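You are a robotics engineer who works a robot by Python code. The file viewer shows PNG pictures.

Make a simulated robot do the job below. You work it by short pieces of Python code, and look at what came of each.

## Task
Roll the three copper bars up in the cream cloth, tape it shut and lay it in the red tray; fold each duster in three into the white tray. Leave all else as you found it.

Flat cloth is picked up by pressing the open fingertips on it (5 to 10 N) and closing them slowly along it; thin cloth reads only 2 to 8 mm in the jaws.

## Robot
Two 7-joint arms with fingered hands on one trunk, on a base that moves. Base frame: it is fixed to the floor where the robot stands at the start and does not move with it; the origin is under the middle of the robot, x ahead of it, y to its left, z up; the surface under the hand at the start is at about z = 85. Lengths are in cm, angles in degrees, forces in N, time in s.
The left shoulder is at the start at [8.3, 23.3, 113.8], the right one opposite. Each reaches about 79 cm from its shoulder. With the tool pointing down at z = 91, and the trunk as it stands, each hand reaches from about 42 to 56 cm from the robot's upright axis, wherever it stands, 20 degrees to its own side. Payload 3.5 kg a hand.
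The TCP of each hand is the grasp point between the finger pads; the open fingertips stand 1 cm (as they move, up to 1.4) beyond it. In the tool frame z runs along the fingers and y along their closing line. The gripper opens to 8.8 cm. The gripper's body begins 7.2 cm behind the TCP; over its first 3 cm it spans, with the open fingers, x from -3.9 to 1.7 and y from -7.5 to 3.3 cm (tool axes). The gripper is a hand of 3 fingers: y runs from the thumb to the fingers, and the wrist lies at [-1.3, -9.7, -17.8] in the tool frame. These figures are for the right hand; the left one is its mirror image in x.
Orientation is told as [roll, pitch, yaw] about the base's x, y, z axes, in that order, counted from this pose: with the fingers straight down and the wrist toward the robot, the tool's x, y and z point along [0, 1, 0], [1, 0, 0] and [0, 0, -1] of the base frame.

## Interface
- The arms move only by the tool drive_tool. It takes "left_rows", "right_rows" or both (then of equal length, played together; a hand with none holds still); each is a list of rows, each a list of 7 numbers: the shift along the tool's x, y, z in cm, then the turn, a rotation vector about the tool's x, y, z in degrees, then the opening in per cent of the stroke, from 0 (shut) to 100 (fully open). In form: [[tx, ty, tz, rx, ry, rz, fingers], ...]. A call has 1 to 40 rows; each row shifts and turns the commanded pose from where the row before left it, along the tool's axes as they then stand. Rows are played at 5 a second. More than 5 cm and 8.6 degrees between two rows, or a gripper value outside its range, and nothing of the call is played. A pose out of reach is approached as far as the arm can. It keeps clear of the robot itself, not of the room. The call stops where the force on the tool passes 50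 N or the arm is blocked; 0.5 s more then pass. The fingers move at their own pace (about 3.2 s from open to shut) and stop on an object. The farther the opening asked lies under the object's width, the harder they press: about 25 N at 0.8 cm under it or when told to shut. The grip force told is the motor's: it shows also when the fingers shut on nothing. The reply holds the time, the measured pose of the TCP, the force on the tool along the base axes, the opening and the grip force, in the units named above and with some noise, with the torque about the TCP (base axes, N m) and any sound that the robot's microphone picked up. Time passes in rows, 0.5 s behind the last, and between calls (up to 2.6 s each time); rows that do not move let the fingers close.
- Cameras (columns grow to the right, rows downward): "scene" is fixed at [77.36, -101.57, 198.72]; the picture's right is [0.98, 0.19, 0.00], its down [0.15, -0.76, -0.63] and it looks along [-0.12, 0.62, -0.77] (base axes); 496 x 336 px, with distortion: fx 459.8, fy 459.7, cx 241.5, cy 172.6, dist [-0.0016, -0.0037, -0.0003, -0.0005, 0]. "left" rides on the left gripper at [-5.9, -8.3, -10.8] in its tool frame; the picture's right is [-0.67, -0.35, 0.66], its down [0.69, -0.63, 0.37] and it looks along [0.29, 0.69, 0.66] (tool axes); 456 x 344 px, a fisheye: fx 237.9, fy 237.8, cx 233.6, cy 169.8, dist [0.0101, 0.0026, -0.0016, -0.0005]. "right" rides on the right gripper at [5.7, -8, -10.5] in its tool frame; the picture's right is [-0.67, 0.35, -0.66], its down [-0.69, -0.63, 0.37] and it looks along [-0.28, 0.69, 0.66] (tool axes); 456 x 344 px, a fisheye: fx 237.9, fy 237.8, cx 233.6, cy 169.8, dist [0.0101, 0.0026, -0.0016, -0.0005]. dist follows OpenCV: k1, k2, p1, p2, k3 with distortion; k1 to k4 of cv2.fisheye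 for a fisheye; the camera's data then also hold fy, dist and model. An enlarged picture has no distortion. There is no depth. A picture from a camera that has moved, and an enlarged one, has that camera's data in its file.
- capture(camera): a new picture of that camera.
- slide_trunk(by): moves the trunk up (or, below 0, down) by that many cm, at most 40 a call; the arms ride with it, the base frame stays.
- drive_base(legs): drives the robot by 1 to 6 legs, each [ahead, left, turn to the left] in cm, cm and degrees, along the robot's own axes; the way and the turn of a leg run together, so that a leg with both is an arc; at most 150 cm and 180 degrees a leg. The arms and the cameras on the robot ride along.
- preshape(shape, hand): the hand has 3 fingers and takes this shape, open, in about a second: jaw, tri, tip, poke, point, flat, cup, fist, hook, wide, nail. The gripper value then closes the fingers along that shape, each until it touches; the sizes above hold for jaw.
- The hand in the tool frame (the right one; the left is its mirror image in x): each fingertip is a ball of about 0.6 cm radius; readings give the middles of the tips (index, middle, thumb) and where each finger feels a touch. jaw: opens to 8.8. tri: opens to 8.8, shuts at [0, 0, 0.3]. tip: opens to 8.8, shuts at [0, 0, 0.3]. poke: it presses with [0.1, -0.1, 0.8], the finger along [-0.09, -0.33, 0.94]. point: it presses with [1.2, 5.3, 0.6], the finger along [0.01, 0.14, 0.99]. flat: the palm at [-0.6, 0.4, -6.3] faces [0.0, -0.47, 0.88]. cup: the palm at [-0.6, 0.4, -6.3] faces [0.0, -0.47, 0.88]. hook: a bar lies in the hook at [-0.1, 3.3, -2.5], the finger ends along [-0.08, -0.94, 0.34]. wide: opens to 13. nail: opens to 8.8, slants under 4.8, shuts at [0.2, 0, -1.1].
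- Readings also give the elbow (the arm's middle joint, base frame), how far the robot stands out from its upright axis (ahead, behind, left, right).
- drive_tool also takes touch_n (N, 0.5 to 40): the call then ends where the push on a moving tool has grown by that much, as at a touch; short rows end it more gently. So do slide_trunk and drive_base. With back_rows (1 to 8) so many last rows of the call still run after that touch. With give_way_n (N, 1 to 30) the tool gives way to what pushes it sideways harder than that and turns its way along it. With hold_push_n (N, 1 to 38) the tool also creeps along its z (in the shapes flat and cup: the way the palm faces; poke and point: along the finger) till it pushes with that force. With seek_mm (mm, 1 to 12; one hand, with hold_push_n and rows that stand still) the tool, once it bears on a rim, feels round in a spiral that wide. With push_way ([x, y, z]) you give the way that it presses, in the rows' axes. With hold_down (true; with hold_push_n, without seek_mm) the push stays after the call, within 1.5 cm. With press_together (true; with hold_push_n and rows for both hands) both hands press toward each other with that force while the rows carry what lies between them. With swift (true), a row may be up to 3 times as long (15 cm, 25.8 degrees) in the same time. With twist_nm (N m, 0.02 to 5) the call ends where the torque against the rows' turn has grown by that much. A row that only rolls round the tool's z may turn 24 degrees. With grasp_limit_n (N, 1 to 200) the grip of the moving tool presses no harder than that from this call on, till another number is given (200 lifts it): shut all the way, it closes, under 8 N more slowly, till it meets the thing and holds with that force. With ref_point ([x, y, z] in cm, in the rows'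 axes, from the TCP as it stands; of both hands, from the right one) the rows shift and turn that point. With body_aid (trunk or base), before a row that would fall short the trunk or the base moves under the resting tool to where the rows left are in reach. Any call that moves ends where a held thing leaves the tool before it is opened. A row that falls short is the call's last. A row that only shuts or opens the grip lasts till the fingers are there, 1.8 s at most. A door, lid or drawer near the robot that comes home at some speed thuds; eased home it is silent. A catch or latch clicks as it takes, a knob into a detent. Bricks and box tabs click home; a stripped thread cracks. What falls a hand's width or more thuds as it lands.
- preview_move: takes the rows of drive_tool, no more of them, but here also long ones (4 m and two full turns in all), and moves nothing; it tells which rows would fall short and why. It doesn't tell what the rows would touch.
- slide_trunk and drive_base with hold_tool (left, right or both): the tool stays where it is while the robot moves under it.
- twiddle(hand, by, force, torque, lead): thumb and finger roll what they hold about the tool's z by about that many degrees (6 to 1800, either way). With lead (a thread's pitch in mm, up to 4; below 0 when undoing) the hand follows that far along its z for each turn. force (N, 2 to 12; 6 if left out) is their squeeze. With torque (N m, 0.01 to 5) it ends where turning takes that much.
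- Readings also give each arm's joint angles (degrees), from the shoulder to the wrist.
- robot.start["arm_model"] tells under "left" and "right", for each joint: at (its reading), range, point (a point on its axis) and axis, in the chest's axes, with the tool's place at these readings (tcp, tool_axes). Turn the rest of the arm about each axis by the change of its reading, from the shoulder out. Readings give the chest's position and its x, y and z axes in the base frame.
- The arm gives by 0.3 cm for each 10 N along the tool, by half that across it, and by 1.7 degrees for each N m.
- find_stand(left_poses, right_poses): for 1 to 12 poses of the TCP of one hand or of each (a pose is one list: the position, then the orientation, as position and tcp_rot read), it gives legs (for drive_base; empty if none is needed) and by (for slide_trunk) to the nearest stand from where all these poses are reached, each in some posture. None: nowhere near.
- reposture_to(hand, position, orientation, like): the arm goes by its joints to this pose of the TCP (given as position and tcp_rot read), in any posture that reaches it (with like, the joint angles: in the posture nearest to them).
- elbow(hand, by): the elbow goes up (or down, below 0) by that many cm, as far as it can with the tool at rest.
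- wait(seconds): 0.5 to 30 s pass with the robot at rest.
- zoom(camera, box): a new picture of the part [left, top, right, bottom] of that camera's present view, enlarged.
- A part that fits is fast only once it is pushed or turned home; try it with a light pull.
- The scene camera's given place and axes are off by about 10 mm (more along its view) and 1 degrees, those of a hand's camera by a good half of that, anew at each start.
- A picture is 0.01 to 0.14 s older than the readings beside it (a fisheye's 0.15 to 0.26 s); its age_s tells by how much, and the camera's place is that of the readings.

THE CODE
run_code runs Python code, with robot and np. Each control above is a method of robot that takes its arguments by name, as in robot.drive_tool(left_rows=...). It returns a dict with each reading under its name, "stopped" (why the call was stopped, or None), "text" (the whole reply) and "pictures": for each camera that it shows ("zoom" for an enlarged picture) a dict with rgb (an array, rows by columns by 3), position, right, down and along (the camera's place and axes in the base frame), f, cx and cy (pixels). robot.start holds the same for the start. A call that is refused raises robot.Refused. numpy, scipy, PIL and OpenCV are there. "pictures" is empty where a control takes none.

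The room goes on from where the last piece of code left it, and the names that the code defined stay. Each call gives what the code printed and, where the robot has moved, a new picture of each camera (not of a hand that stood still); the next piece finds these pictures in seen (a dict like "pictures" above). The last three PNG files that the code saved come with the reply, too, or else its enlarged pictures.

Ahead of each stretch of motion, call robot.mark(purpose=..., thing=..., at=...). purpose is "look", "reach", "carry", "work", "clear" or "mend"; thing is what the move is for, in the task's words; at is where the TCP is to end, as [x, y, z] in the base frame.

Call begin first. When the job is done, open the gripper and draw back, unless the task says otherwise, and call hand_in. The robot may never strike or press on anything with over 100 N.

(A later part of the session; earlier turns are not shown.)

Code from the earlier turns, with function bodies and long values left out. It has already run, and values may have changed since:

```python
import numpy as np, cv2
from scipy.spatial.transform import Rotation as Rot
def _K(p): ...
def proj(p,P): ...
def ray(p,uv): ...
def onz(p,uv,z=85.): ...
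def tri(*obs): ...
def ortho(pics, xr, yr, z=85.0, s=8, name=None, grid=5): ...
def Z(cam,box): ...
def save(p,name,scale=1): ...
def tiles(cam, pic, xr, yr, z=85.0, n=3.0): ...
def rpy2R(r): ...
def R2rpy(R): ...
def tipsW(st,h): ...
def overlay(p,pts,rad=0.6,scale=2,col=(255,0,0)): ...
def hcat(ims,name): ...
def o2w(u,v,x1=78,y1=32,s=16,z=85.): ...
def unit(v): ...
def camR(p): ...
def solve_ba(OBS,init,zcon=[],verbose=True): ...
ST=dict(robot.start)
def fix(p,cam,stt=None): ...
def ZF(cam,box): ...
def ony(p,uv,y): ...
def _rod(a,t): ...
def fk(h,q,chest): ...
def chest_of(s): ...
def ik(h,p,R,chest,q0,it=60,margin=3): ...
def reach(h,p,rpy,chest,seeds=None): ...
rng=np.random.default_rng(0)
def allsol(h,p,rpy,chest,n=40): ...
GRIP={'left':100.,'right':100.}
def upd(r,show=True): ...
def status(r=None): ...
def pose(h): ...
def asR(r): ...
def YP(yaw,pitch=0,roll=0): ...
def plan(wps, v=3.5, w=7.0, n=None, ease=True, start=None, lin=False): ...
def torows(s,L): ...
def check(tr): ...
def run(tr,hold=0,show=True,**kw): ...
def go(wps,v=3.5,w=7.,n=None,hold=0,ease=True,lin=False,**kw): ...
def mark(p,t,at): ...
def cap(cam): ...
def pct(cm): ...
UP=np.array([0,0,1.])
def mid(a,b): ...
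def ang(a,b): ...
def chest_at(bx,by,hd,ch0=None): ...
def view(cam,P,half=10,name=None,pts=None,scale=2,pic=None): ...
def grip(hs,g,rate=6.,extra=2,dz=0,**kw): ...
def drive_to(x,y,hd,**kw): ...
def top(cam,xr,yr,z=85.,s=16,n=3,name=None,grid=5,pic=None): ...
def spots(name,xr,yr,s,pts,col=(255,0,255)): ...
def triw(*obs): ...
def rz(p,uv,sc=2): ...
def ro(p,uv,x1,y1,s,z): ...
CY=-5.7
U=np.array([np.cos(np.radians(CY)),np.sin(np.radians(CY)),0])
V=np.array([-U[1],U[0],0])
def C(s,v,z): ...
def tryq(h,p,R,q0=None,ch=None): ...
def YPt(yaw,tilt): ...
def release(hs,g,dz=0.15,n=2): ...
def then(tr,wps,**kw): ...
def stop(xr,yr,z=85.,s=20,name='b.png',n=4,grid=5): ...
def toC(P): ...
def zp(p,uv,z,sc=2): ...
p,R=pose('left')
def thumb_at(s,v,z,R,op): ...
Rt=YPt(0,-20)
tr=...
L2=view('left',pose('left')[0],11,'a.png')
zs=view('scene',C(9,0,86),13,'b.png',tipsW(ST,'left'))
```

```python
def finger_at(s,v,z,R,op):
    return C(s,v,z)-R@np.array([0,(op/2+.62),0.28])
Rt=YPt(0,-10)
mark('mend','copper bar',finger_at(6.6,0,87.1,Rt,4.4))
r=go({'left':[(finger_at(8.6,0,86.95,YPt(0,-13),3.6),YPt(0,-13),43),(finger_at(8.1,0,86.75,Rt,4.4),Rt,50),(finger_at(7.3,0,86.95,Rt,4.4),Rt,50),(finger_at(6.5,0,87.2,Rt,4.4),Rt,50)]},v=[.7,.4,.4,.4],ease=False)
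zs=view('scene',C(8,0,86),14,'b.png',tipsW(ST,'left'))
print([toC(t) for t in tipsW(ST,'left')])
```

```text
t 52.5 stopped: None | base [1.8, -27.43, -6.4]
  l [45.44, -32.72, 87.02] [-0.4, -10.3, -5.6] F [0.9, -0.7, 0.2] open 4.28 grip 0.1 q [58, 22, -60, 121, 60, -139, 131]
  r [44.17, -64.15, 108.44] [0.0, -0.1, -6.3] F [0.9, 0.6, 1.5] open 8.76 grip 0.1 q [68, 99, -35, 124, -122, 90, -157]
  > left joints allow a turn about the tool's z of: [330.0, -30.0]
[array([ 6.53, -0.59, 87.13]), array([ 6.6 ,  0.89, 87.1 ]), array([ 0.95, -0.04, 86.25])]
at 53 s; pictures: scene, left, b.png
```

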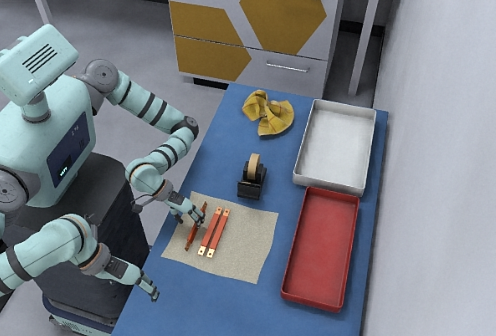

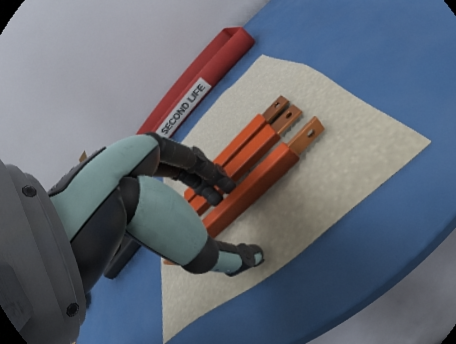

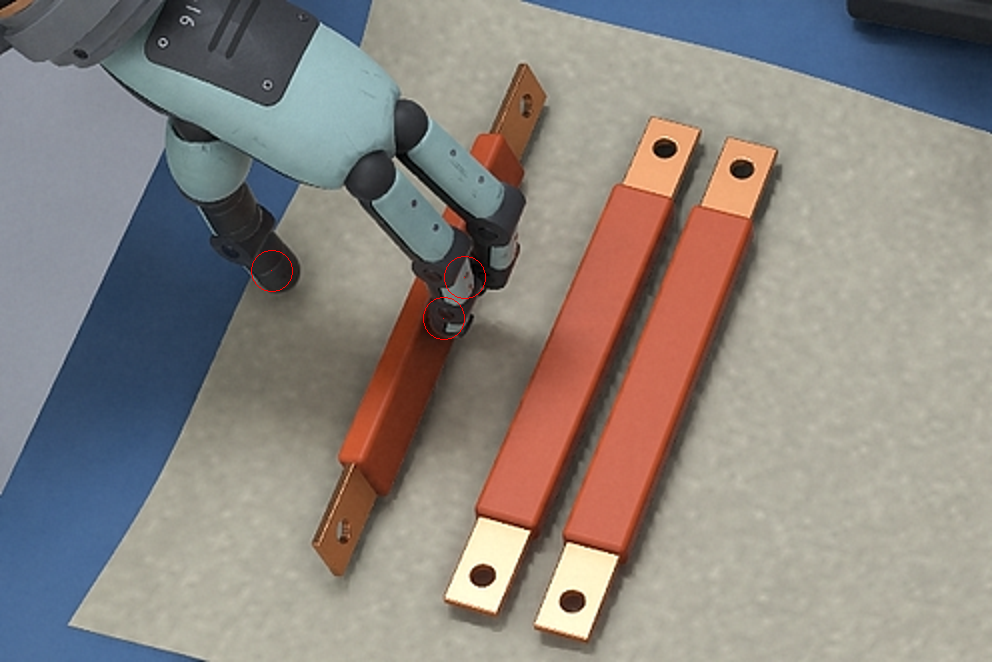

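```python
r=go({'left':[(finger_at(5.5,0,87.05,Rt,4.4),Rt,50)]},v=.35,ease=False)
zs=view('scene',C(8,0,86),14,'b.png',tipsW(ST,'left'))
```

```text
t 53.7 stopped: None | base [1.8, -27.43, -6.4]
  l [44.41, -32.58, 86.83] [0.2, -10.2, -5.7] F [1.4, 2.3, -0.6] open 4.28 grip 0.0 q [56, 22, -60, 123, 62, -143, 134]
  r [44.16, -64.15, 108.47] [0.0, -0.1, -6.2] F [0.1, 0.6, 1.4] open 8.76 grip 0.1 q [68, 99, -35, 124, -122, 90, -157]
  > left joints allow a turn about the tool's z of: [340.0, -10.0]
at 54 s; pictures: scene, left, b.png
```

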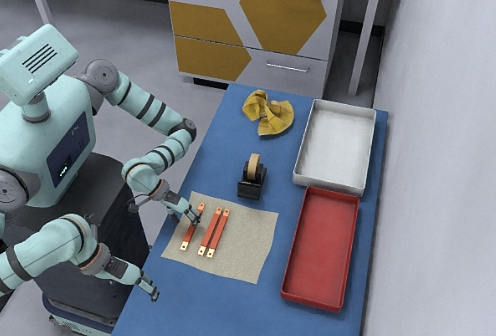

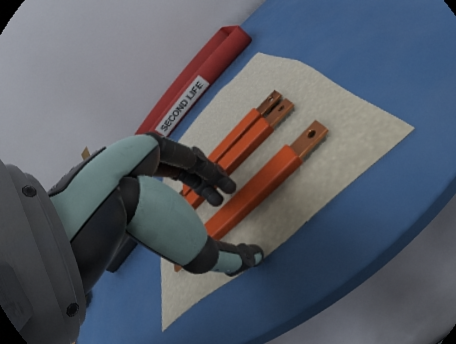

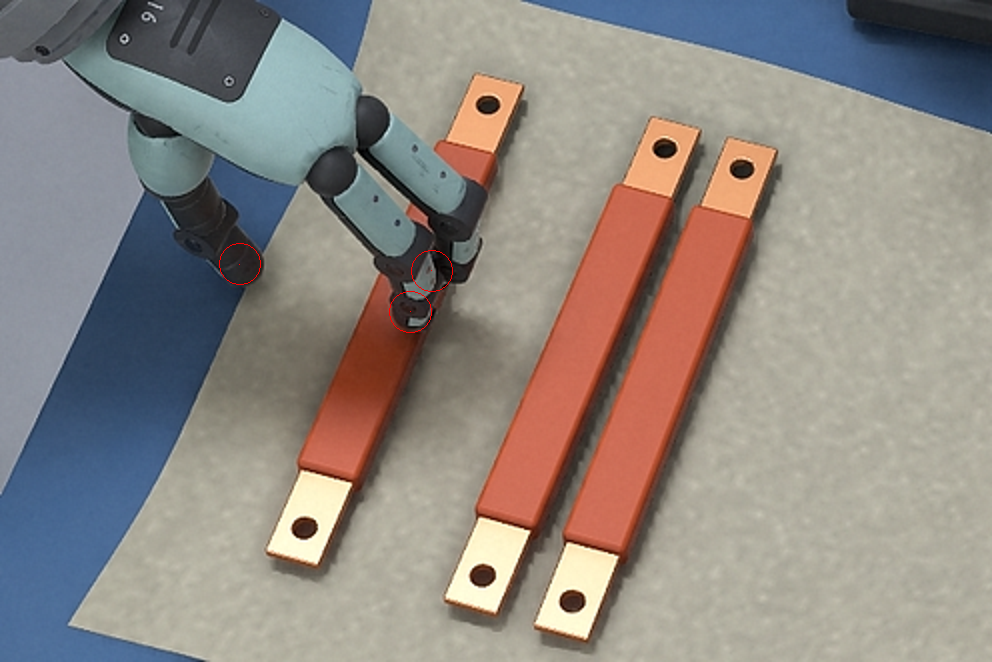

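```python
Rt=YPt(0,-14)
mark('work','copper bars',thumb_at(7.35,0,85.75,Rt,4.3))
r=go({'left':[(thumb_at(2.6,0,85.8,Rt,4.3),Rt),(thumb_at(7.35,0,85.76,Rt,4.3),Rt)]},v=[1,.5],ease=False)
zs=view('scene',C(9,0,86),18,'b.png',tipsW(ST,'left'))
print([toC(t) for t in tipsW(ST,'left')])
```

```text
t 56.6 stopped: None | base [1.8, -27.42, -6.4]
  l [51.62, -33.22, 86.75] [0.3, -13.5, -5.7] F [-2.0, 2.8, 2.0] open 4.34 grip 0.1 q [65, 26, -63, 111, 52, -120, 122]
  r [44.15, -64.14, 108.45] [0.0, -0.1, -6.2] F [2.2, 1.7, 1.5] open 8.76 grip 0.0 q [68, 99, -35, 124, -122, 90, -157]
  > left_touch: [-, -, [-0.01, -2.3, 0.41]]
  > left joints allow a turn about the tool's z of: [320.0, -50.0]
[array([12.72, -0.47, 87.01]), array([12.79,  1.01, 87.  ]), array([ 7.16,  0.13, 85.8 ])]
at 57 s; pictures: scene, left, b.png
```

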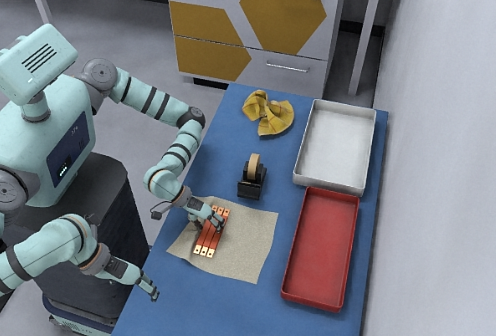

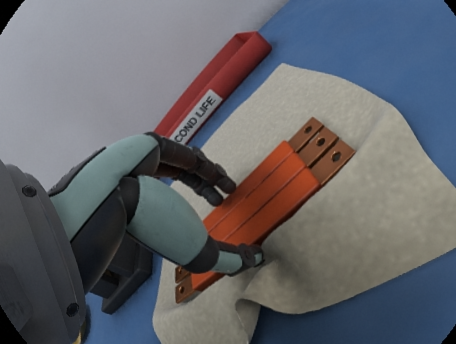

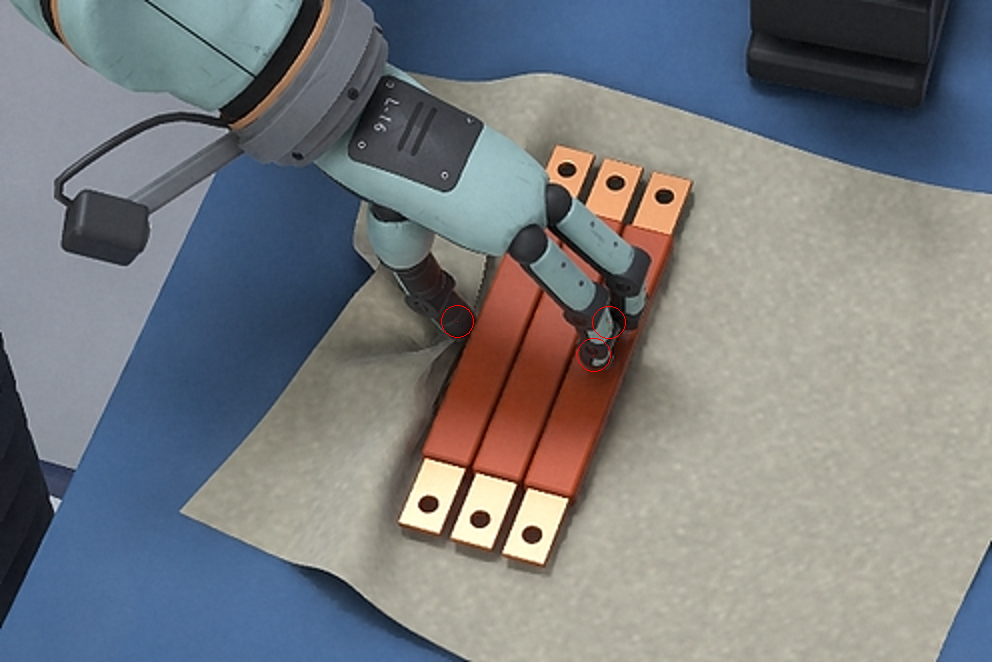

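```python
mark('mend','cream cloth',thumb_at(3.6,0,85.7,Rt,4.3))
r=go({'left':[(thumb_at(6.3,0,85.68,Rt,4.3),Rt),(thumb_at(3.7,0,85.68,Rt,4.3),Rt)]},v=[.5,.6],ease=False,show=False)
mark('reach','cream cloth',C(3,8.5,91))
r=go({'left':[(pose('left')[0]+[0,0,2.5],None),(C(3,8.5,91.5),YP(CY-40),40)]},v=[1.5,3])
L2=view('left',C(5,0,85),22,'a.png')
Ts=stop((36,74),(-52,-14),85.1,s=24)
```

```text
t 60.9 stopped: None | base [1.8, -27.43, -6.4]
  l [45.44, -24.16, 91.32] [-0.3, -0.6, -45.9] F [6.0, 1.2, -2.3] open 3.57 grip 0.1 q [59, 54, -47, 131, 79, -90, 69]
  r [44.17, -64.08, 108.47] [0.0, -0.1, -6.2] F [3.1, 1.2, 0.6] open 8.76 grip 0.1 q [68, 99, -35, 124, -122, 90, -157]
  > left joints allow a turn about the tool's z of: [130.0, -60.0]
at 61 s; pictures: scene, left, a.png, b.png
```

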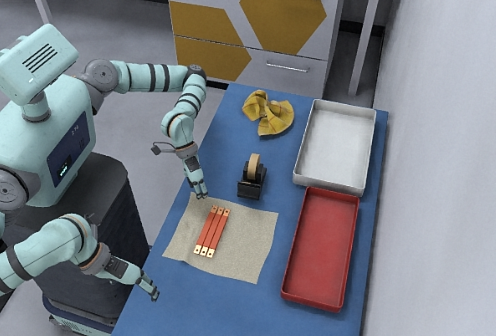

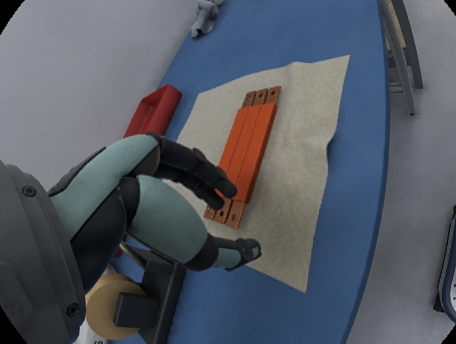

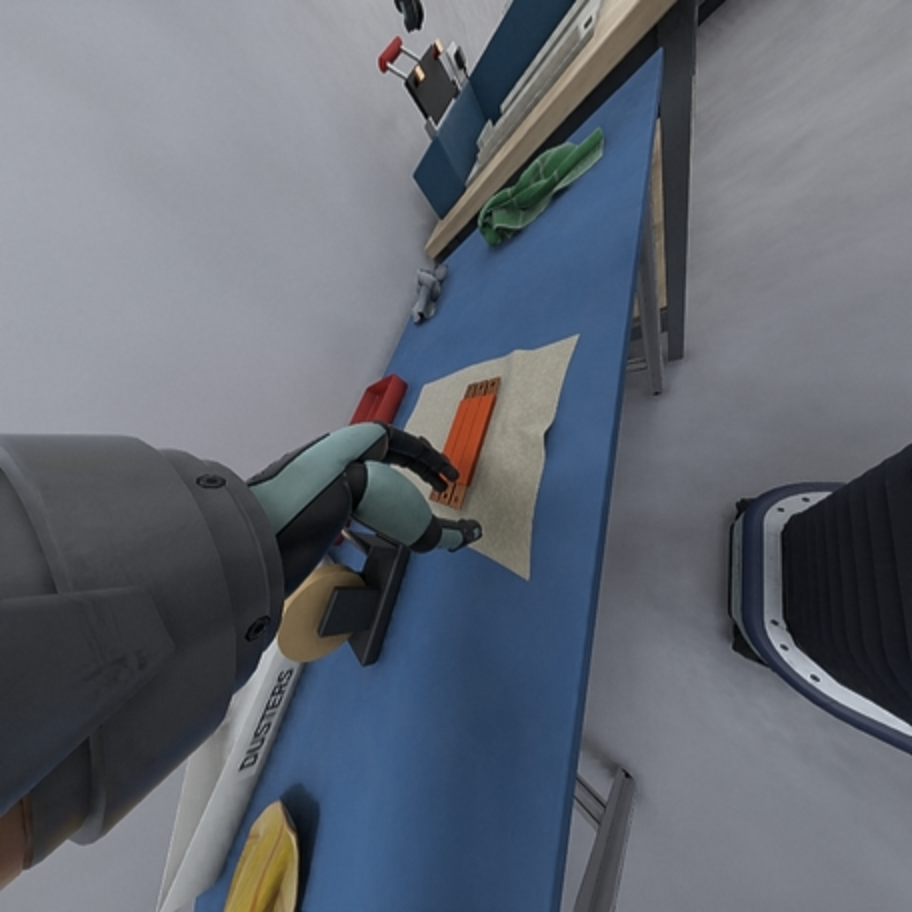

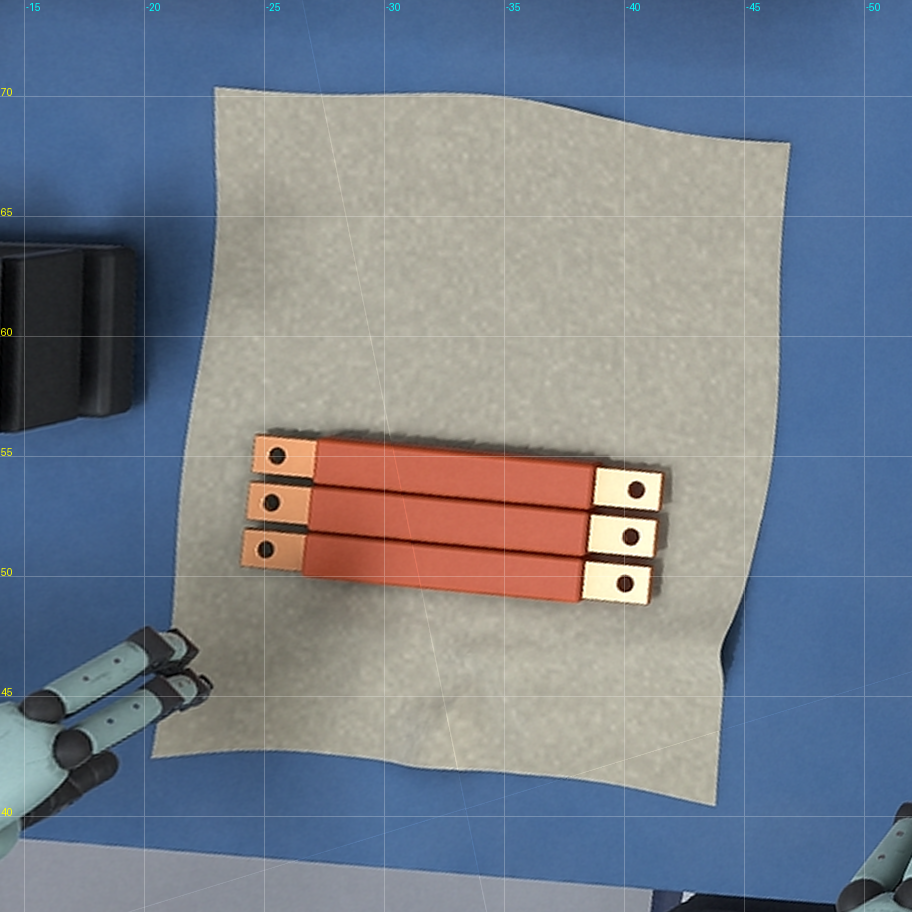

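```python
tp=C(2.5,-14,96); trpy=[0,0,CY+40]
q,e=tryq('right',tp,trpy,q0=[59,54,-47,131,79,-90,69]); print(q.round(),e)
# how the joint-space way would run
q0=np.array(ST['right_joint angles'])
for f in np.linspace(0,1,9):
    x,Rx,P,A=fk('right',q0+(q-q0)*f,chest_of(ST)); print(round(f,2),x.round(1),Rx[:,2].round(2))
```

```text
[ 58.  68. -38. 133.  92. -85.  59.] 0.00019697116848377253
0.0 [ 43.8 -63.9 108.7] [ 0. -0. -1.]
0.12 [ 43.2 -52.3 109.5] [-0.07  0.6  -0.8 ]
0.25 [ 42.3 -44.1 115.2] [-0.12  0.97 -0.21]
0.38 [ 43.9 -41.6 122. ] [0.09 0.9  0.43]
0.5 [ 48.5 -43.7 124.9] [0.53 0.49 0.69]
0.62 [ 53.2 -46.9 121.2] [0.93 0.07 0.37]
0.75 [ 54.6 -48.4 112.5] [ 0.95 -0.12 -0.27]
0.88 [ 50.7 -47.8 102.9] [ 0.57 -0.09 -0.82]
1.0 [ 42.8 -46.5  96. ] [-0.  0. -1.]
at 61 s; pictures: none, as the robot has not moved
```

```python
mark('reach','cream cloth',tp)
try:
    r=upd(robot.reposture_to(hand='right',position=[float(a) for a in tp],orientation=trpy,like=[float(a) for a in q]))
except robot.Refused as ex: print('refused',ex)
```

```text
t 65.5 stopped: None | base [1.8, -27.43, -6.4]
  l [45.5, -24.13, 91.3] [-0.3, -0.5, -45.8] F [3.8, 1.4, -0.1] open 3.61 grip 0.0 q [59, 54, -47, 131, 79, -90, 69]
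  r [42.91, -46.48, 96.01] [0.0, 0.1, 34.5] F [5.6, 0.8, 0.3] open 8.78 grip 0.1 q [60, 69, -40, 133, 92, -84, 59]
at 66 s; pictures: scene, right
```

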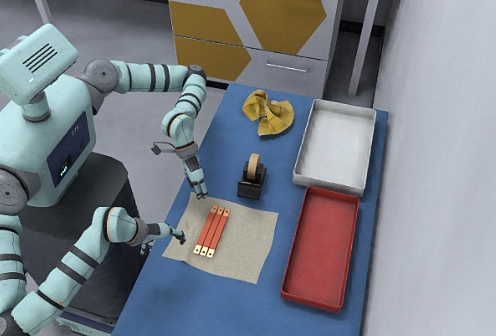

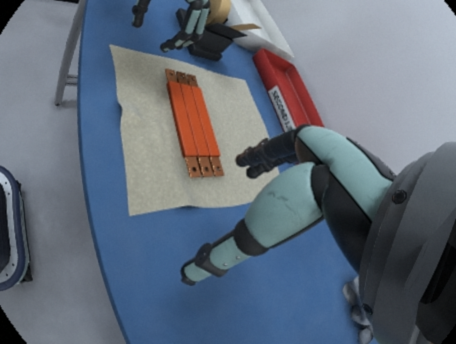

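```python
def chest_to(bx,by,hd,dz=0):
    c,R=chest_of(ST); b=ST['robot x, y, heading']; Rz=Rot.from_euler('z',hd-b[2],degrees=True).as_matrix()
    return (Rz@(c-[b[0],b[1],0])+[bx,by,dz],Rz@R)
def best(h,p,R,ch,q0=None,n=8):
    q0=np.array(q0 if q0 is not None else ST[h+'_joint angles']); q,e=tryq(h,p,R,q0,ch)
    if e>.1:
        for i in range(n):
            q2,e2=tryq(h,p,R,q0+rng.normal(0,25,7),ch)
            if e2<e: q,e=q2,e2
            if e<.1: break
    return q.round(),round(e,2),fk(h,q,ch)[2][3].round()
sh=-6.5*U-5*V; b=np.array(ST['robot x, y, heading'])
ch=chest_to(b[0]+sh[0],b[1]+sh[1],-6)
print('tape',best('right',[60.4,-22.6,96.7],[0,-38,90],ch))
for pit in [-35,-50,-65,-80]:
    for h in ['left','right']: print('lay',h,pit,best(h,C(-5,-5,87),YPt(0,pit),ch))
for nm,s,v,z,yaw,tilt in [('pinch',2.5,9.5,86,35,0),('over',11,9,87,35,45),('far',26,8.5,86,0,0),('farover',6,8.5,87,0,-25),('farover',6,8.5,87,20,-30)]:
    for h,sg in [('left',1),('right',-1)]:
        print(nm,h,best(h,C(s,sg*v,z)+sh,YPt(-sg*yaw,tilt),ch))
```

```text
tape (array([ 88.,   7., -44.,  25., 149., -70., -65.]), np.float64(3.56), array([ 30., -52., 107.]))
lay left -35 (array([  45.,   19.,  -71.,  124.,   13., -130.,  120.]), np.float64(0.0), array([23., -6., 88.]))
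lay right -35 (array([  39.,   19.,  -67.,  126.,    5., -123.,  111.]), np.float64(0.0), array([ 15., -63.,  87.]))
lay left -50 (array([  39.,   19.,  -75.,  119.,  -16., -117.,  116.]), np.float64(0.0), array([20., -5., 87.]))
lay right -50 (array([ 23.,  16., -64., 121., -34., -95.,  97.]), np.float64(0.0), array([  7., -62.,  83.]))
lay left -65 (array([  33.,   19.,  -77.,  111.,  -42., -107.,  118.]), np.float64(0.0), array([18., -5., 85.]))
lay right -65 (array([  8.,   9., -55., 112., -74., -67.,  99.]), np.float64(0.0), array([ -1., -59.,  82.]))
lay left -80 (array([ 27.,  16., -73., 100., -67., -98., 125.]), np.float64(0.0), array([14., -5., 84.]))
lay right -80 (array([   1.,    2.,  -47.,  101., -111.,  -59.,  125.]), np.float64(0.0), array([ -4., -55.,  82.]))
pinch left (array([ 52.,  52., -51., 129.,  67., -88.,  71.]), np.float64(0.0), array([26.,  8., 99.]))
pinch right (array([ 52.,  54., -51., 130.,  67., -86.,  69.]), np.float64(0.01), array([ 17., -78., 100.]))
over left (array([  76.,   36.,  -58.,   67.,  129., -104.,   48.]), np.float64(0.0), array([ 34.,  -3., 105.]))
over right (array([  76.,   38.,  -59.,   68.,  130., -104.,   47.]), np.float64(0.0), array([ 27., -69., 106.]))
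far left (array([ 73.,  28., -51.,  70.,  60., -85.,  77.]), np.float64(0.01), array([ 33.,  -7., 102.]))
far right (array([ 73.,  30., -53.,  71.,  61., -83.,  76.]), np.float64(0.0), array([ 27., -65., 103.]))
farover left (array([  45.,   36.,  -58.,  130.,   28., -117.,  112.]), np.float64(0.0), array([24.,  2., 92.]))
farover right (array([  45.,   39.,  -58.,  131.,   29., -115.,  113.]), np.float64(0.0), array([ 17., -73.,  93.]))
farover left (array([ 42.,  43., -57., 133.,  18., -94.,  86.]), np.float64(0.01), array([23.,  6., 93.]))
farover right (array([ 40.,  44., -55., 133.,  17., -91.,  84.]), np.float64(0.0), array([ 14., -75.,  93.]))
at 66 s; pictures: none, as the robot has not moved
```

```python
def tapeR(t,n,al,side=1):
    t=unit(t); n=unit(n-t*(t@n)); w=np.cross(t,n); z=np.cos(np.radians(al))*t+np.sin(np.radians(al))*w; y=side*n
    return np.array([np.cross(y,z),y,z]).T
t0=unit([0,.62,-.785]); n0=unit([0,.785,.62])
for du,dv in [(-6.5,-5),(-6.5,0),(-4,0)]:
    s2=du*U+dv*V; ch=chest_to(b[0]+s2[0],b[1]+s2[1],-6)
    for al in [0,15,30]:
        for h in ['right','left']:
            Rl=tapeR(U*np.cos(np.radians(58))-UP*np.sin(np.radians(58)),UP,al)
            print(du,dv,al,h,'pick',best(h,[60.4,-22.6,96.7],tapeR(t0,n0,al),ch,n=3)[:2],'lay',best(h,C(-5,-5,86.5),Rl,ch,n=3))
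```

```text
-6.5 -5 0 right pick (array([ 85.,  -4.,   9.,  25.,  99., -84., -58.]), np.float64(3.42)) lay (array([  42.,   20.,  -68.,  126.,   13., -127.,  116.]), np.float64(0.0), array([ 16., -64.,  88.]))
-6.5 -5 0 left pick (array([  88.,  -10.,   20.,   22.,  -10., -161.,  165.]), np.float64(3.85)) lay (array([  46.,   19.,  -70.,  124.,   17., -131.,  121.]), np.float64(0.0), array([23., -6., 89.]))
-6.5 -5 15 right pick (array([ 92.,   1., -36.,  11., 145., -68., -81.]), np.float64(0.16)) lay (array([  48.,   13.,  -71.,  118.,   31., -155.,  130.]), np.float64(0.0), array([ 19., -59.,  89.]))
-6.5 -5 15 left pick (array([  92.,   -7.,  -15.,   11.,    9., -144.,  169.]), np.float64(0.07)) lay (array([  37.,   26.,  -64.,  129.,    3., -103.,  111.]), np.float64(0.01), array([20., -2., 87.]))
-6.5 -5 30 right pick (array([ 75.,   9., -36.,  50., 115., -41., -73.]), np.float64(0.0)) lay (array([  42.,    3.,  -67.,  107.,   21., -161.,  119.]), np.float64(0.0), array([ 16., -54.,  87.]))
-6.5 -5 30 left pick (array([  71.,    0.,  -27.,   51.,   11., -153.,  169.]), np.float64(0.01)) lay (array([ 24.,  28., -53., 130.,  -6., -72.,  99.]), np.float64(0.0), array([15.,  1., 86.]))
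-6.5 0 0 right pick (array([ 91.,   4., -29.,   9., 145., -88., -66.]), np.float64(2.89)) lay (array([  29.,   25.,  -58.,  133.,    2., -113.,   99.]), np.float64(0.01), array([ 11., -62.,  86.]))
-6.5 0 0 left pick (array([  93.,  -17.,   36.,   20.,  -22., -160.,  162.]), np.float64(6.77)) lay (array([  50.,   11.,  -72.,  115.,   20., -134.,  125.]), np.float64(0.0), array([25., -7., 89.]))
-6.5 0 15 right pick (array([ 79.,   9., -24.,  35., 126., -70., -68.]), np.float64(0.0)) lay (array([  40.,   20.,  -66.,  126.,   19., -144.,  116.]), np.float64(0.0), array([ 16., -59.,  87.]))
-6.5 0 15 left pick (array([  97.,   -3.,  -78.,   18.,   91., -159., -169.]), np.float64(1.84)) lay (array([  43.,   17.,  -68.,  122.,    5., -108.,  116.]), np.float64(0.01), array([23., -2., 88.]))
-6.5 0 30 right pick (array([ 70.,  16., -35.,  59., 115., -45., -69.]), np.float64(0.01)) lay (array([  40.,   12.,  -66.,  116.,   21., -160.,  117.]), np.float64(0.0), array([ 15., -54.,  86.]))
-6.5 0 30 left pick (array([  79.,  -10.,  -18.,   34.,   -2., -145.,  169.]), np.float64(0.0)) lay (array([ 31.,  21., -60., 124.,  -7., -78., 105.]), np.float64(0.0), array([18.,  2., 85.]))
-4 0 0 right pick (array([ 88.,   7., -35.,  19., 148., -86., -63.]), np.float64(0.97)) lay (array([  18.,   18.,  -54.,  136.,   -9., -105.,   85.]), np.float64(0.0), array([  7., -59.,  83.]))
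-4 0 0 left pick (array([ 103.,  -10., -144.,    5.,  160., -161., -169.]), np.float64(6.96)) lay (array([  48.,    9.,  -74.,  118.,   21., -140.,  128.]), np.float64(0.02), array([26., -7., 88.]))
-4 0 15 right pick (array([ 73.,  13., -29.,  51., 123., -65., -60.]), np.float64(0.0)) lay (array([  33.,   17.,  -66.,  129.,    9., -141.,  108.]), np.float64(0.0), array([ 15., -58.,  85.]))
-4 0 15 left pick (array([  94.,  -16.,   37.,   11.,  -42., -144.,  169.]), np.float64(0.26)) lay (array([  41.,   17.,  -71.,  125.,    4., -113.,  118.]), np.float64(0.02), array([24., -2., 87.]))
-4 0 30 right pick (array([ 68.,  20., -40.,  69., 112., -39., -63.]), np.float64(0.0)) lay (array([  35.,   10.,  -67.,  119.,   16., -161.,  115.]), np.float64(0.0), array([ 16., -54.,  85.]))
-4 0 30 left pick (array([  71.,  -10.,  -19.,   49.,   -1., -154.,  169.]), np.float64(0.01)) lay (array([ 30.,  22., -63., 127.,  -9., -82., 107.]), np.float64(0.0), array([20.,  2., 85.]))
at 66 s; pictures: none, as the robot has not moved
```

```python
def dirv(yaw): return np.array([np.cos(np.radians(yaw)),np.sin(np.radians(yaw)),0])
OP=3.0
yl,yr=CY-36,CY+36
thL=np.array([42.45,-20.3,0])+0.75*U-1.1*V; thR=np.array([40.45,-43.85,0])+0.85*U+1.1*V
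pL=thL+dirv(yl)*(OP/2+.58); pR=thR+dirv(yr)*(OP/2+.58)
mark('reach','cream cloth',pL+UP*86)
r=upd(robot.drive_base(legs=[[-6.5,0,0]],hold_tool='both'),show=False)
r=go({'left':[(pL+UP*89,YP(yl),pct(OP)),(pL+UP*86.6,None)],'right':[(pR+UP*89,YP(yr),pct(OP)),(pR+UP*86.6,None)]},v=[3,1.3])
L2=view('left',thL+UP*85,8,'a.png',tipsW(ST,'left'))
R2=view('right',thR+UP*85,8,'b.png',tipsW(ST,'right'))
```

```text
t 70.4 stopped: None | base [-5.25, -26.87, -6.0]
  l [44.68, -22.85, 86.59] [-0.1, -0.2, -41.7] F [2.3, 2.1, 1.2] open 3.07 grip 0.1 q [56, 51, -48, 118, 71, -82, 60]
  r [43.23, -41.78, 86.51] [0.1, -0.2, 30.4] F [3.4, 0.0, 1.4] open 2.86 grip 0.1 q [57, 51, -50, 116, 72, -80, 57]
  > left joints allow a turn about the tool's z of: [150.0, -70.0]
  > right joints allow a turn about the tool's z of: [70.0, -140.0]
at 70 s; pictures: scene, right, left, a.png, b.png
```

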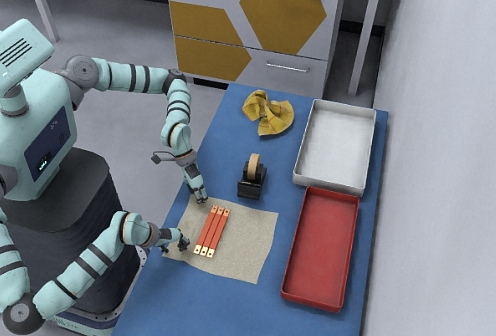

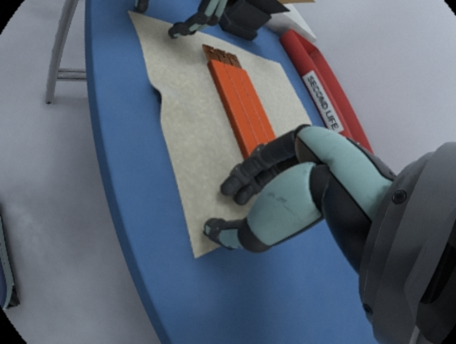

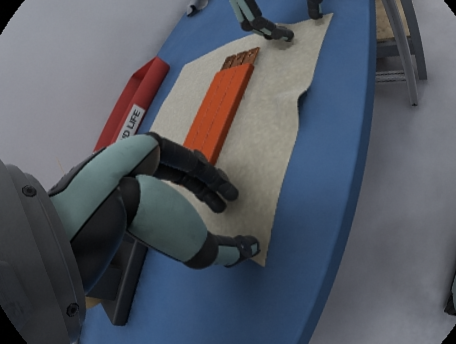

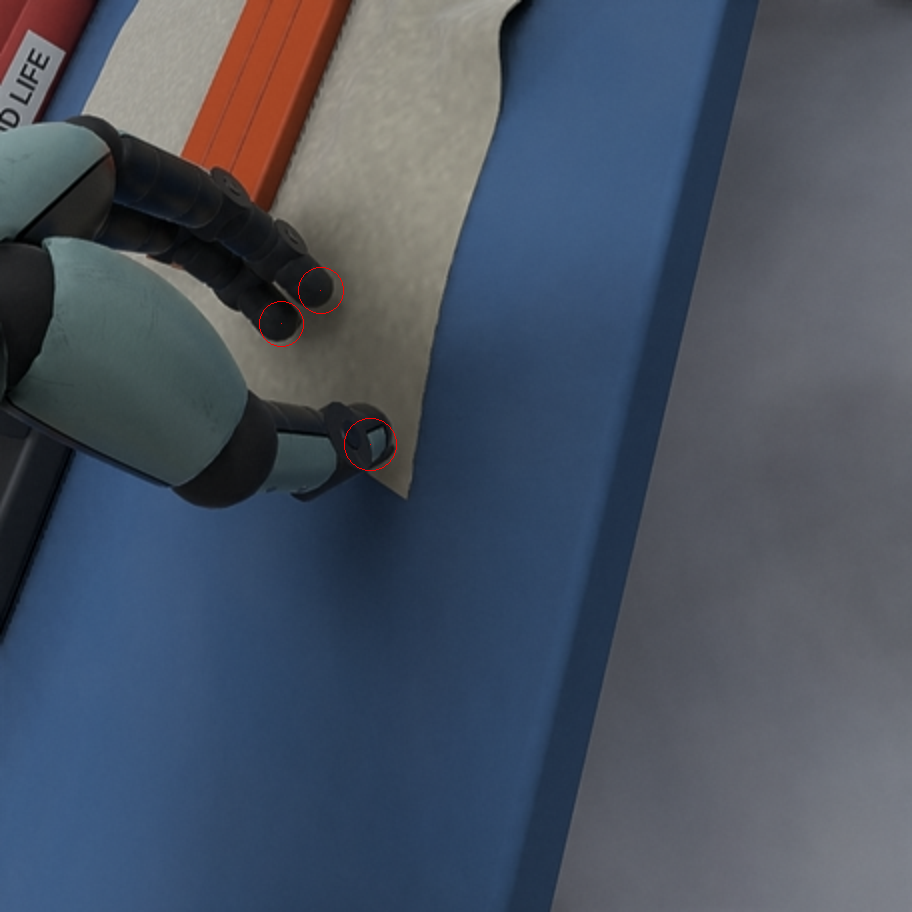

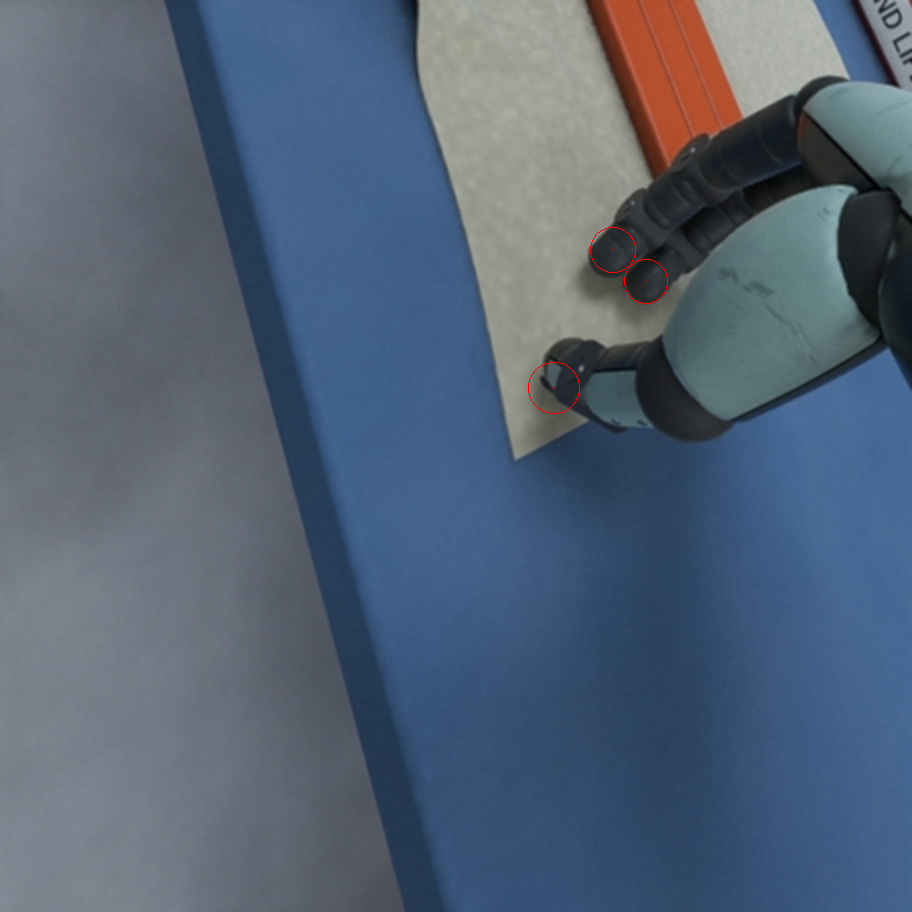

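```python
def pinch(hs,keep=1.,push=6,step=4.2,z0=86.08,pre=3,limit=25,post=3):
    # keep: 1 the fingers stay in place, -1 the thumb stays, 0 both move
    if isinstance(hs,str): hs=[hs]
    keep=keep if isinstance(keep,dict) else {h:keep for h in hs}
    if z0 is not None:
        z0=z0 if isinstance(z0,dict) else {h:z0 for h in hs}
        go({h:[(np.r_[pose(h)[0][:2],z0[h]],None)] for h in hs},v=.35,ease=False,show=False)
        print('down',[(ST[h+'_position'][2],ST[h+'_ft_force'],ST.get(h+'_touch')) for h in hs])
    n=int(np.ceil(max(GRIP[h] for h in hs)/step)); rows={}
    for h in hs:
        g=GRIP[h]; d=g/100*8.8/2/n*keep[h]
        rows[h+'_rows']=[[0,0,0,0,0,0,g]]*pre+[[0,d,0,0,0,0,max(0,g*(1-(i+1)/n))] for i in range(n)]+[[0,0,0,0,0,0,0]]*post
    r=robot.drive_tool(**rows,hold_push_n=push,grasp_limit_n=limit)
    for h in hs: GRIP[h]=0
    return upd(r)
_upd=upd
def upd(r,show=True):
    for h in ['left','right']: ST.pop(h+'_touch',None)
    return _upd(r,show)
mark('work','cream cloth',pL+UP*86)
r=pinch(['left','right'])
print(ST['left_fingertips'],ST['right_fingertips'])
L2=view('left',pose('left')[0],8,'a.png')
R2=view('right',pose('right')[0],8,'b.png')
zs=view('scene',C(6,0,86),20,'c.png')
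```

```text
down [(86.07, [2.1, 3.7, 0.6], None), (86.17, [4.3, 1.6, 1.9], None)]
t 74.8 stopped: None | base [-5.25, -26.88, -6.0]
  l [45.72, -23.86, 85.98] [0.0, -0.3, -41.8] F [1.5, 5.9, 5.4] open 0.0 grip 25.5 q [57, 48, -49, 114, 70, -81, 58]
  r [44.58, -41.02, 86.0] [0.0, -0.4, 30.4] F [4.6, -1.5, 5.9] open 0.25 grip 25.0 q [58, 48, -50, 112, 71, -79, 55]
  > left joints allow a turn about the tool's z of: [280.0, -70.0]
  > right joints allow a turn about the tool's z of: [70.0, -150.0]
[[-0.52, 0.1, 0.31], [0.83, 0.2, 0.35], [0.17, -0.1, 0.19]] [[0.63, 0.57, 0.29], [-0.99, 0.67, 0.25], [0.0, 0.03, 0.01]]
at 75 s; pictures: scene, right, left, a.png, b.png, c.png
```

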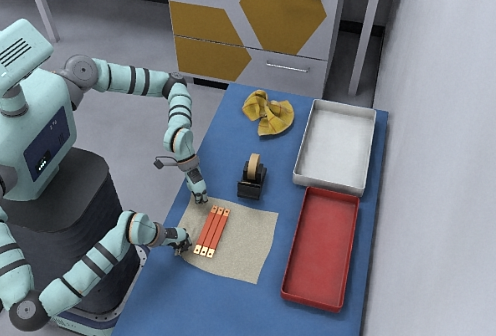

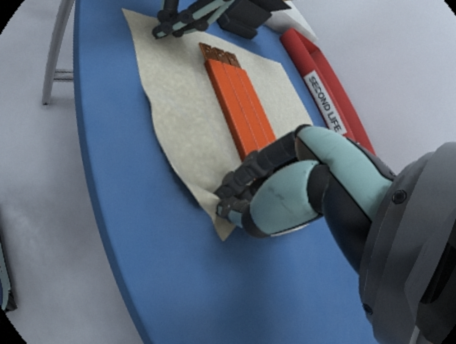

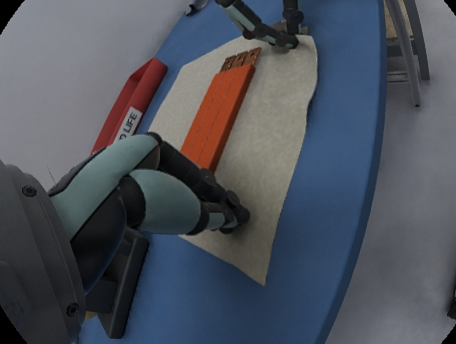

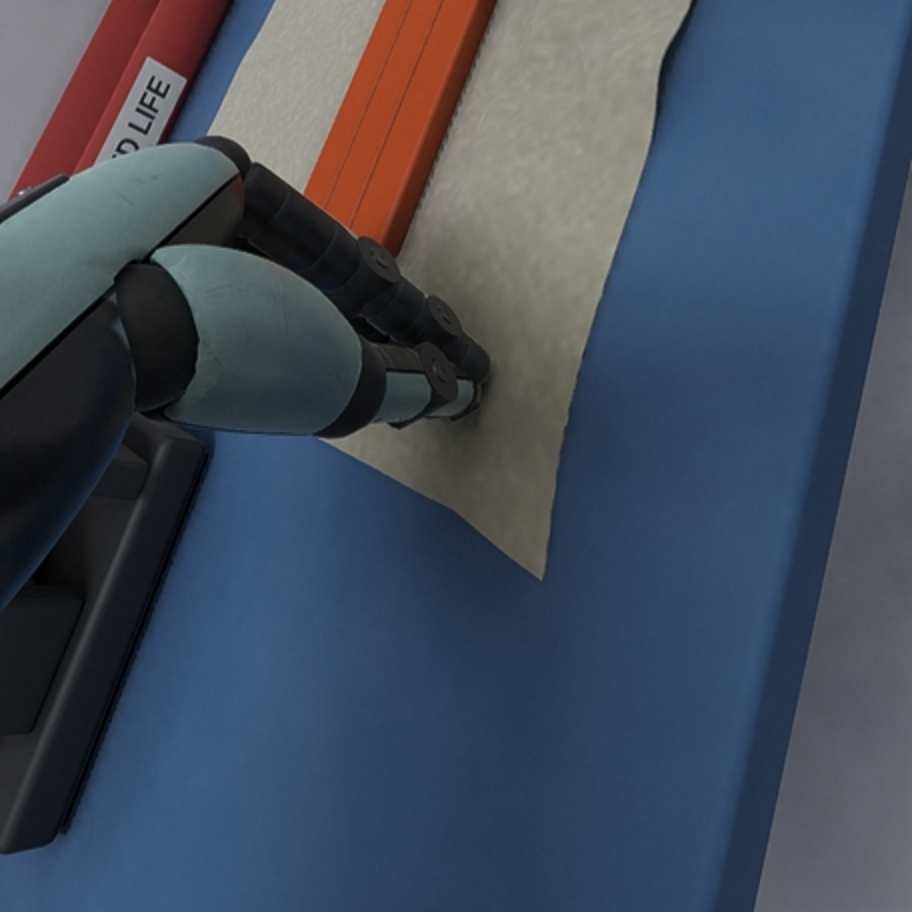

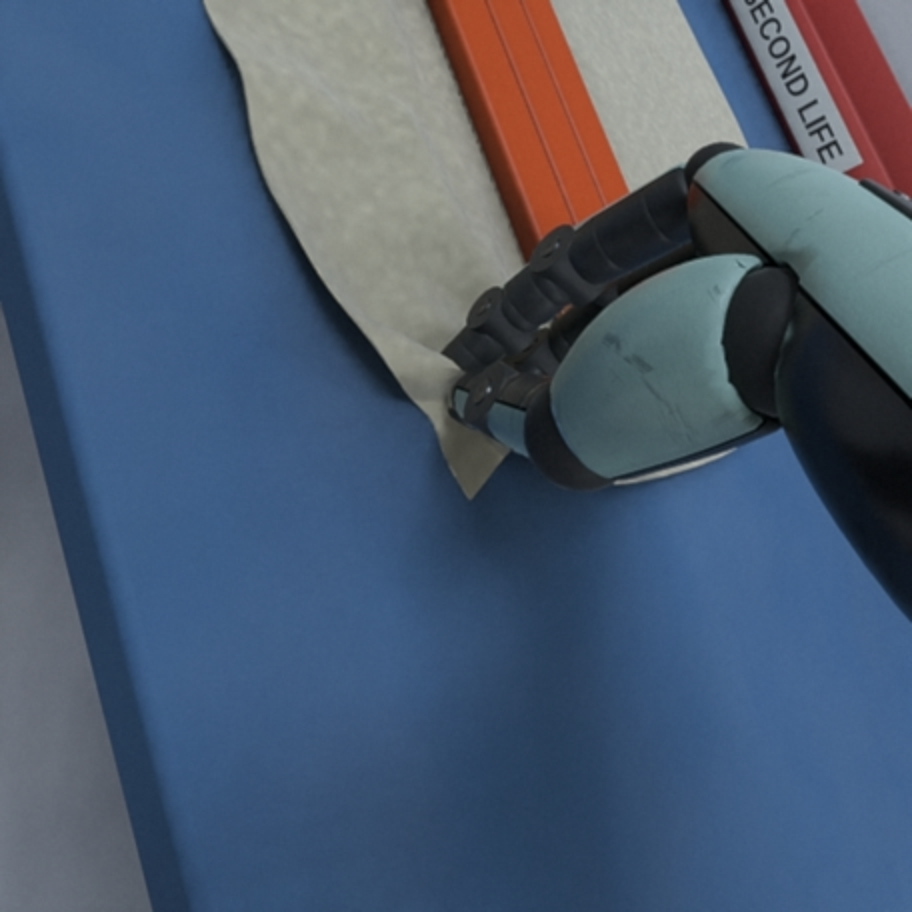

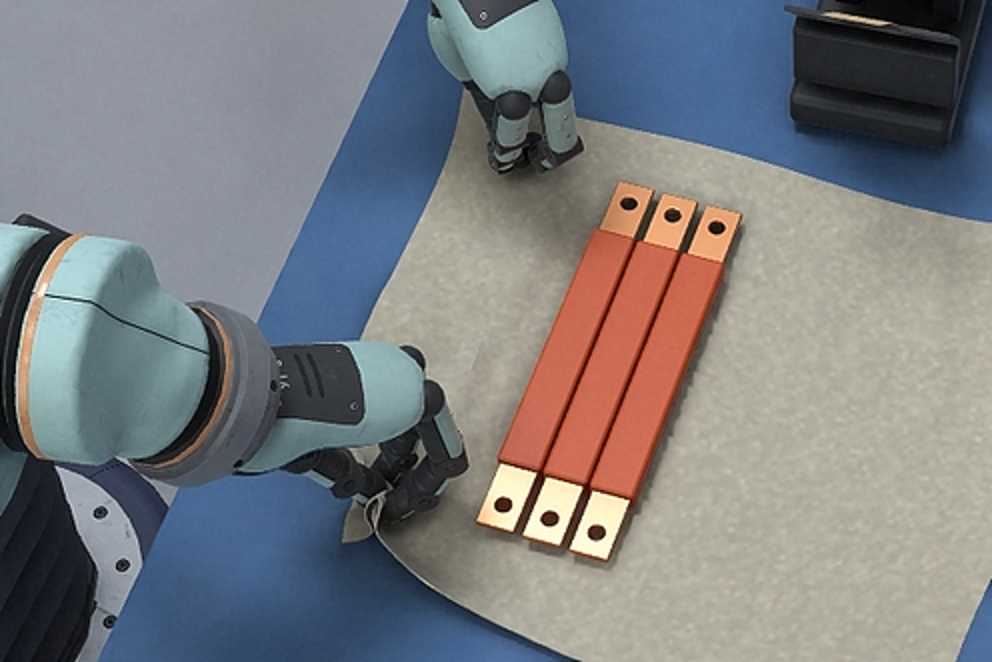

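```python
OP=3.3
pL=thL+dirv(yl)*(OP/2+.58)
mark('mend','cream cloth',pL+UP*86)
p,R=pose('left')
r=go({'left':[(p+UP*.8,None,6),(pL+UP*86.8,YP(yl,-2),pct(OP)),(pL+UP*86.15,None)]},v=[.6,1,.4],ease=False,hold=0,show=False)
print(ST['left_opening'],ST['left_fingertips'])
r=pinch('left',keep=.7,push=8.5,z0=None,pre=4)
print(ST['left_fingertips'],ST['right_fingertips'])
L2=view('left',pose('left')[0],8,'a.png')
zs=view('scene',C(6,0,86),20,'c.png')
```

```text
3.29 [[-0.47, 2.18, 0.22], [0.87, 2.18, 0.33], [0.04, -2.21, 0.24]]
t 80.8 stopped: stopped in row 16 (left hand): the held thing left the tool; the commanded pose is now the measured one | base [-5.25, -26.87, -6.0]
  l [45.8, -23.75, 85.95] [0.2, -1.9, -41.7] F [2.7, 1.5, 5.1] open 0.0 grip 0.0 q [56, 48, -49, 115, 68, -80, 58]
  r [44.53, -40.97, 86.03] [0.1, -0.3, 30.5] F [3.3, 0.5, 3.6] open 0.14 grip 24.9 q [58, 48, -50, 112, 71, -79, 55]
  > left joints allow a turn about the tool's z of: [280.0, -70.0]
  > stopped in row 16 (left hand): the held thing left the tool; the commanded pose is now the measured one
[[-0.55, 0.65, 0.33], [0.99, 0.43, 0.31], [0.1, 0.21, 0.07]] [[0.57, 0.49, 0.38], [-0.85, 0.69, 0.17], [0.05, -0.1, 0.04]]
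at 81 s; pictures: scene, a.png, c.png
```

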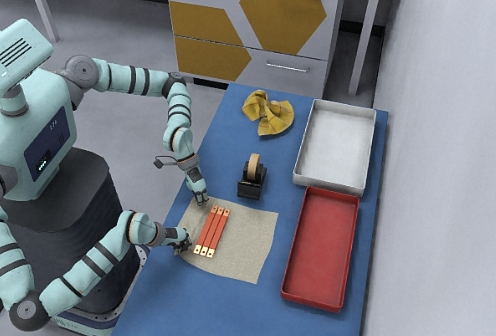

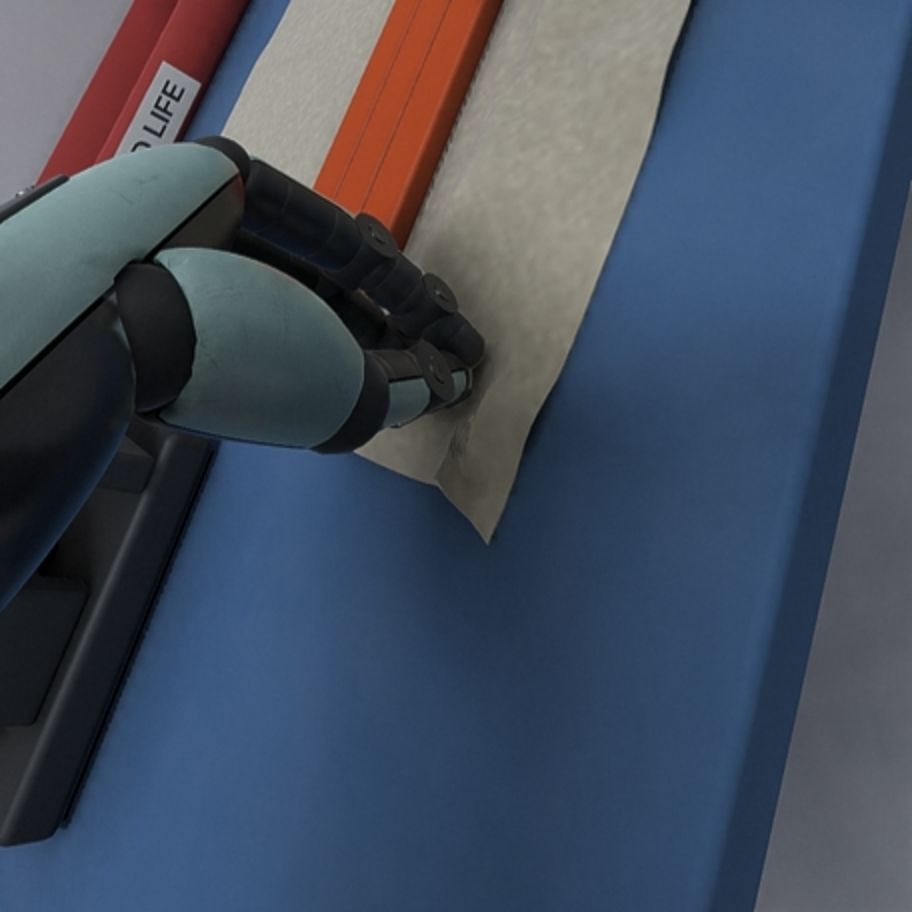

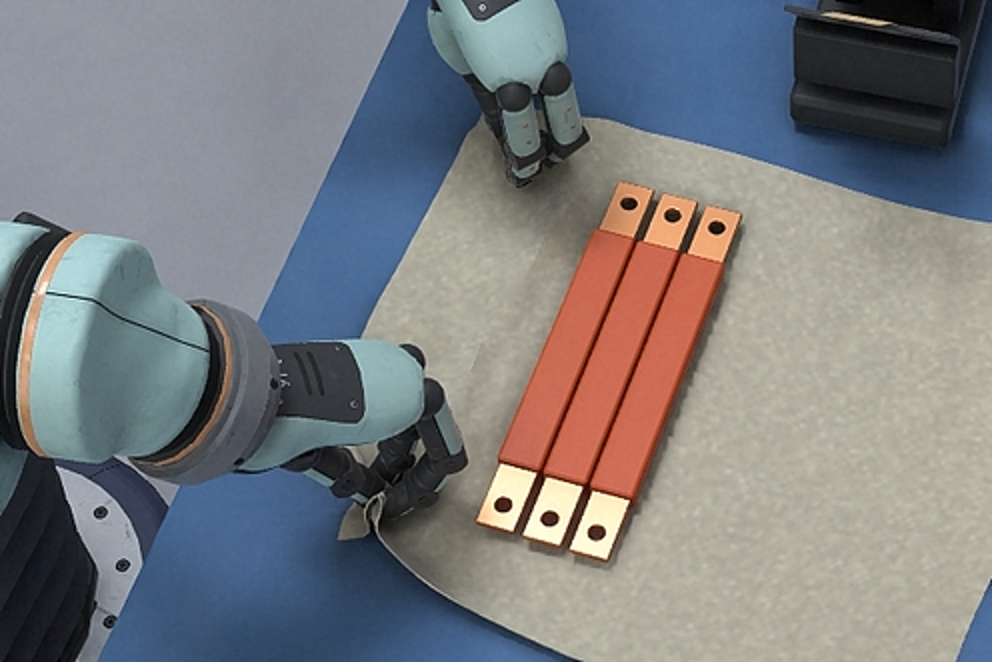

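```python
z1=view('scene',pose('right')[0],7,'a.png',tipsW(ST,'right'))
z2=view('left',pose('right')[0],4.5,'b.png',tipsW(ST,'right'))
z3=view('right',pose('left')[0],5,'c.png',tipsW(ST,'left'))
```

```text
at 81 s; pictures: a.png, b.png, c.png
```

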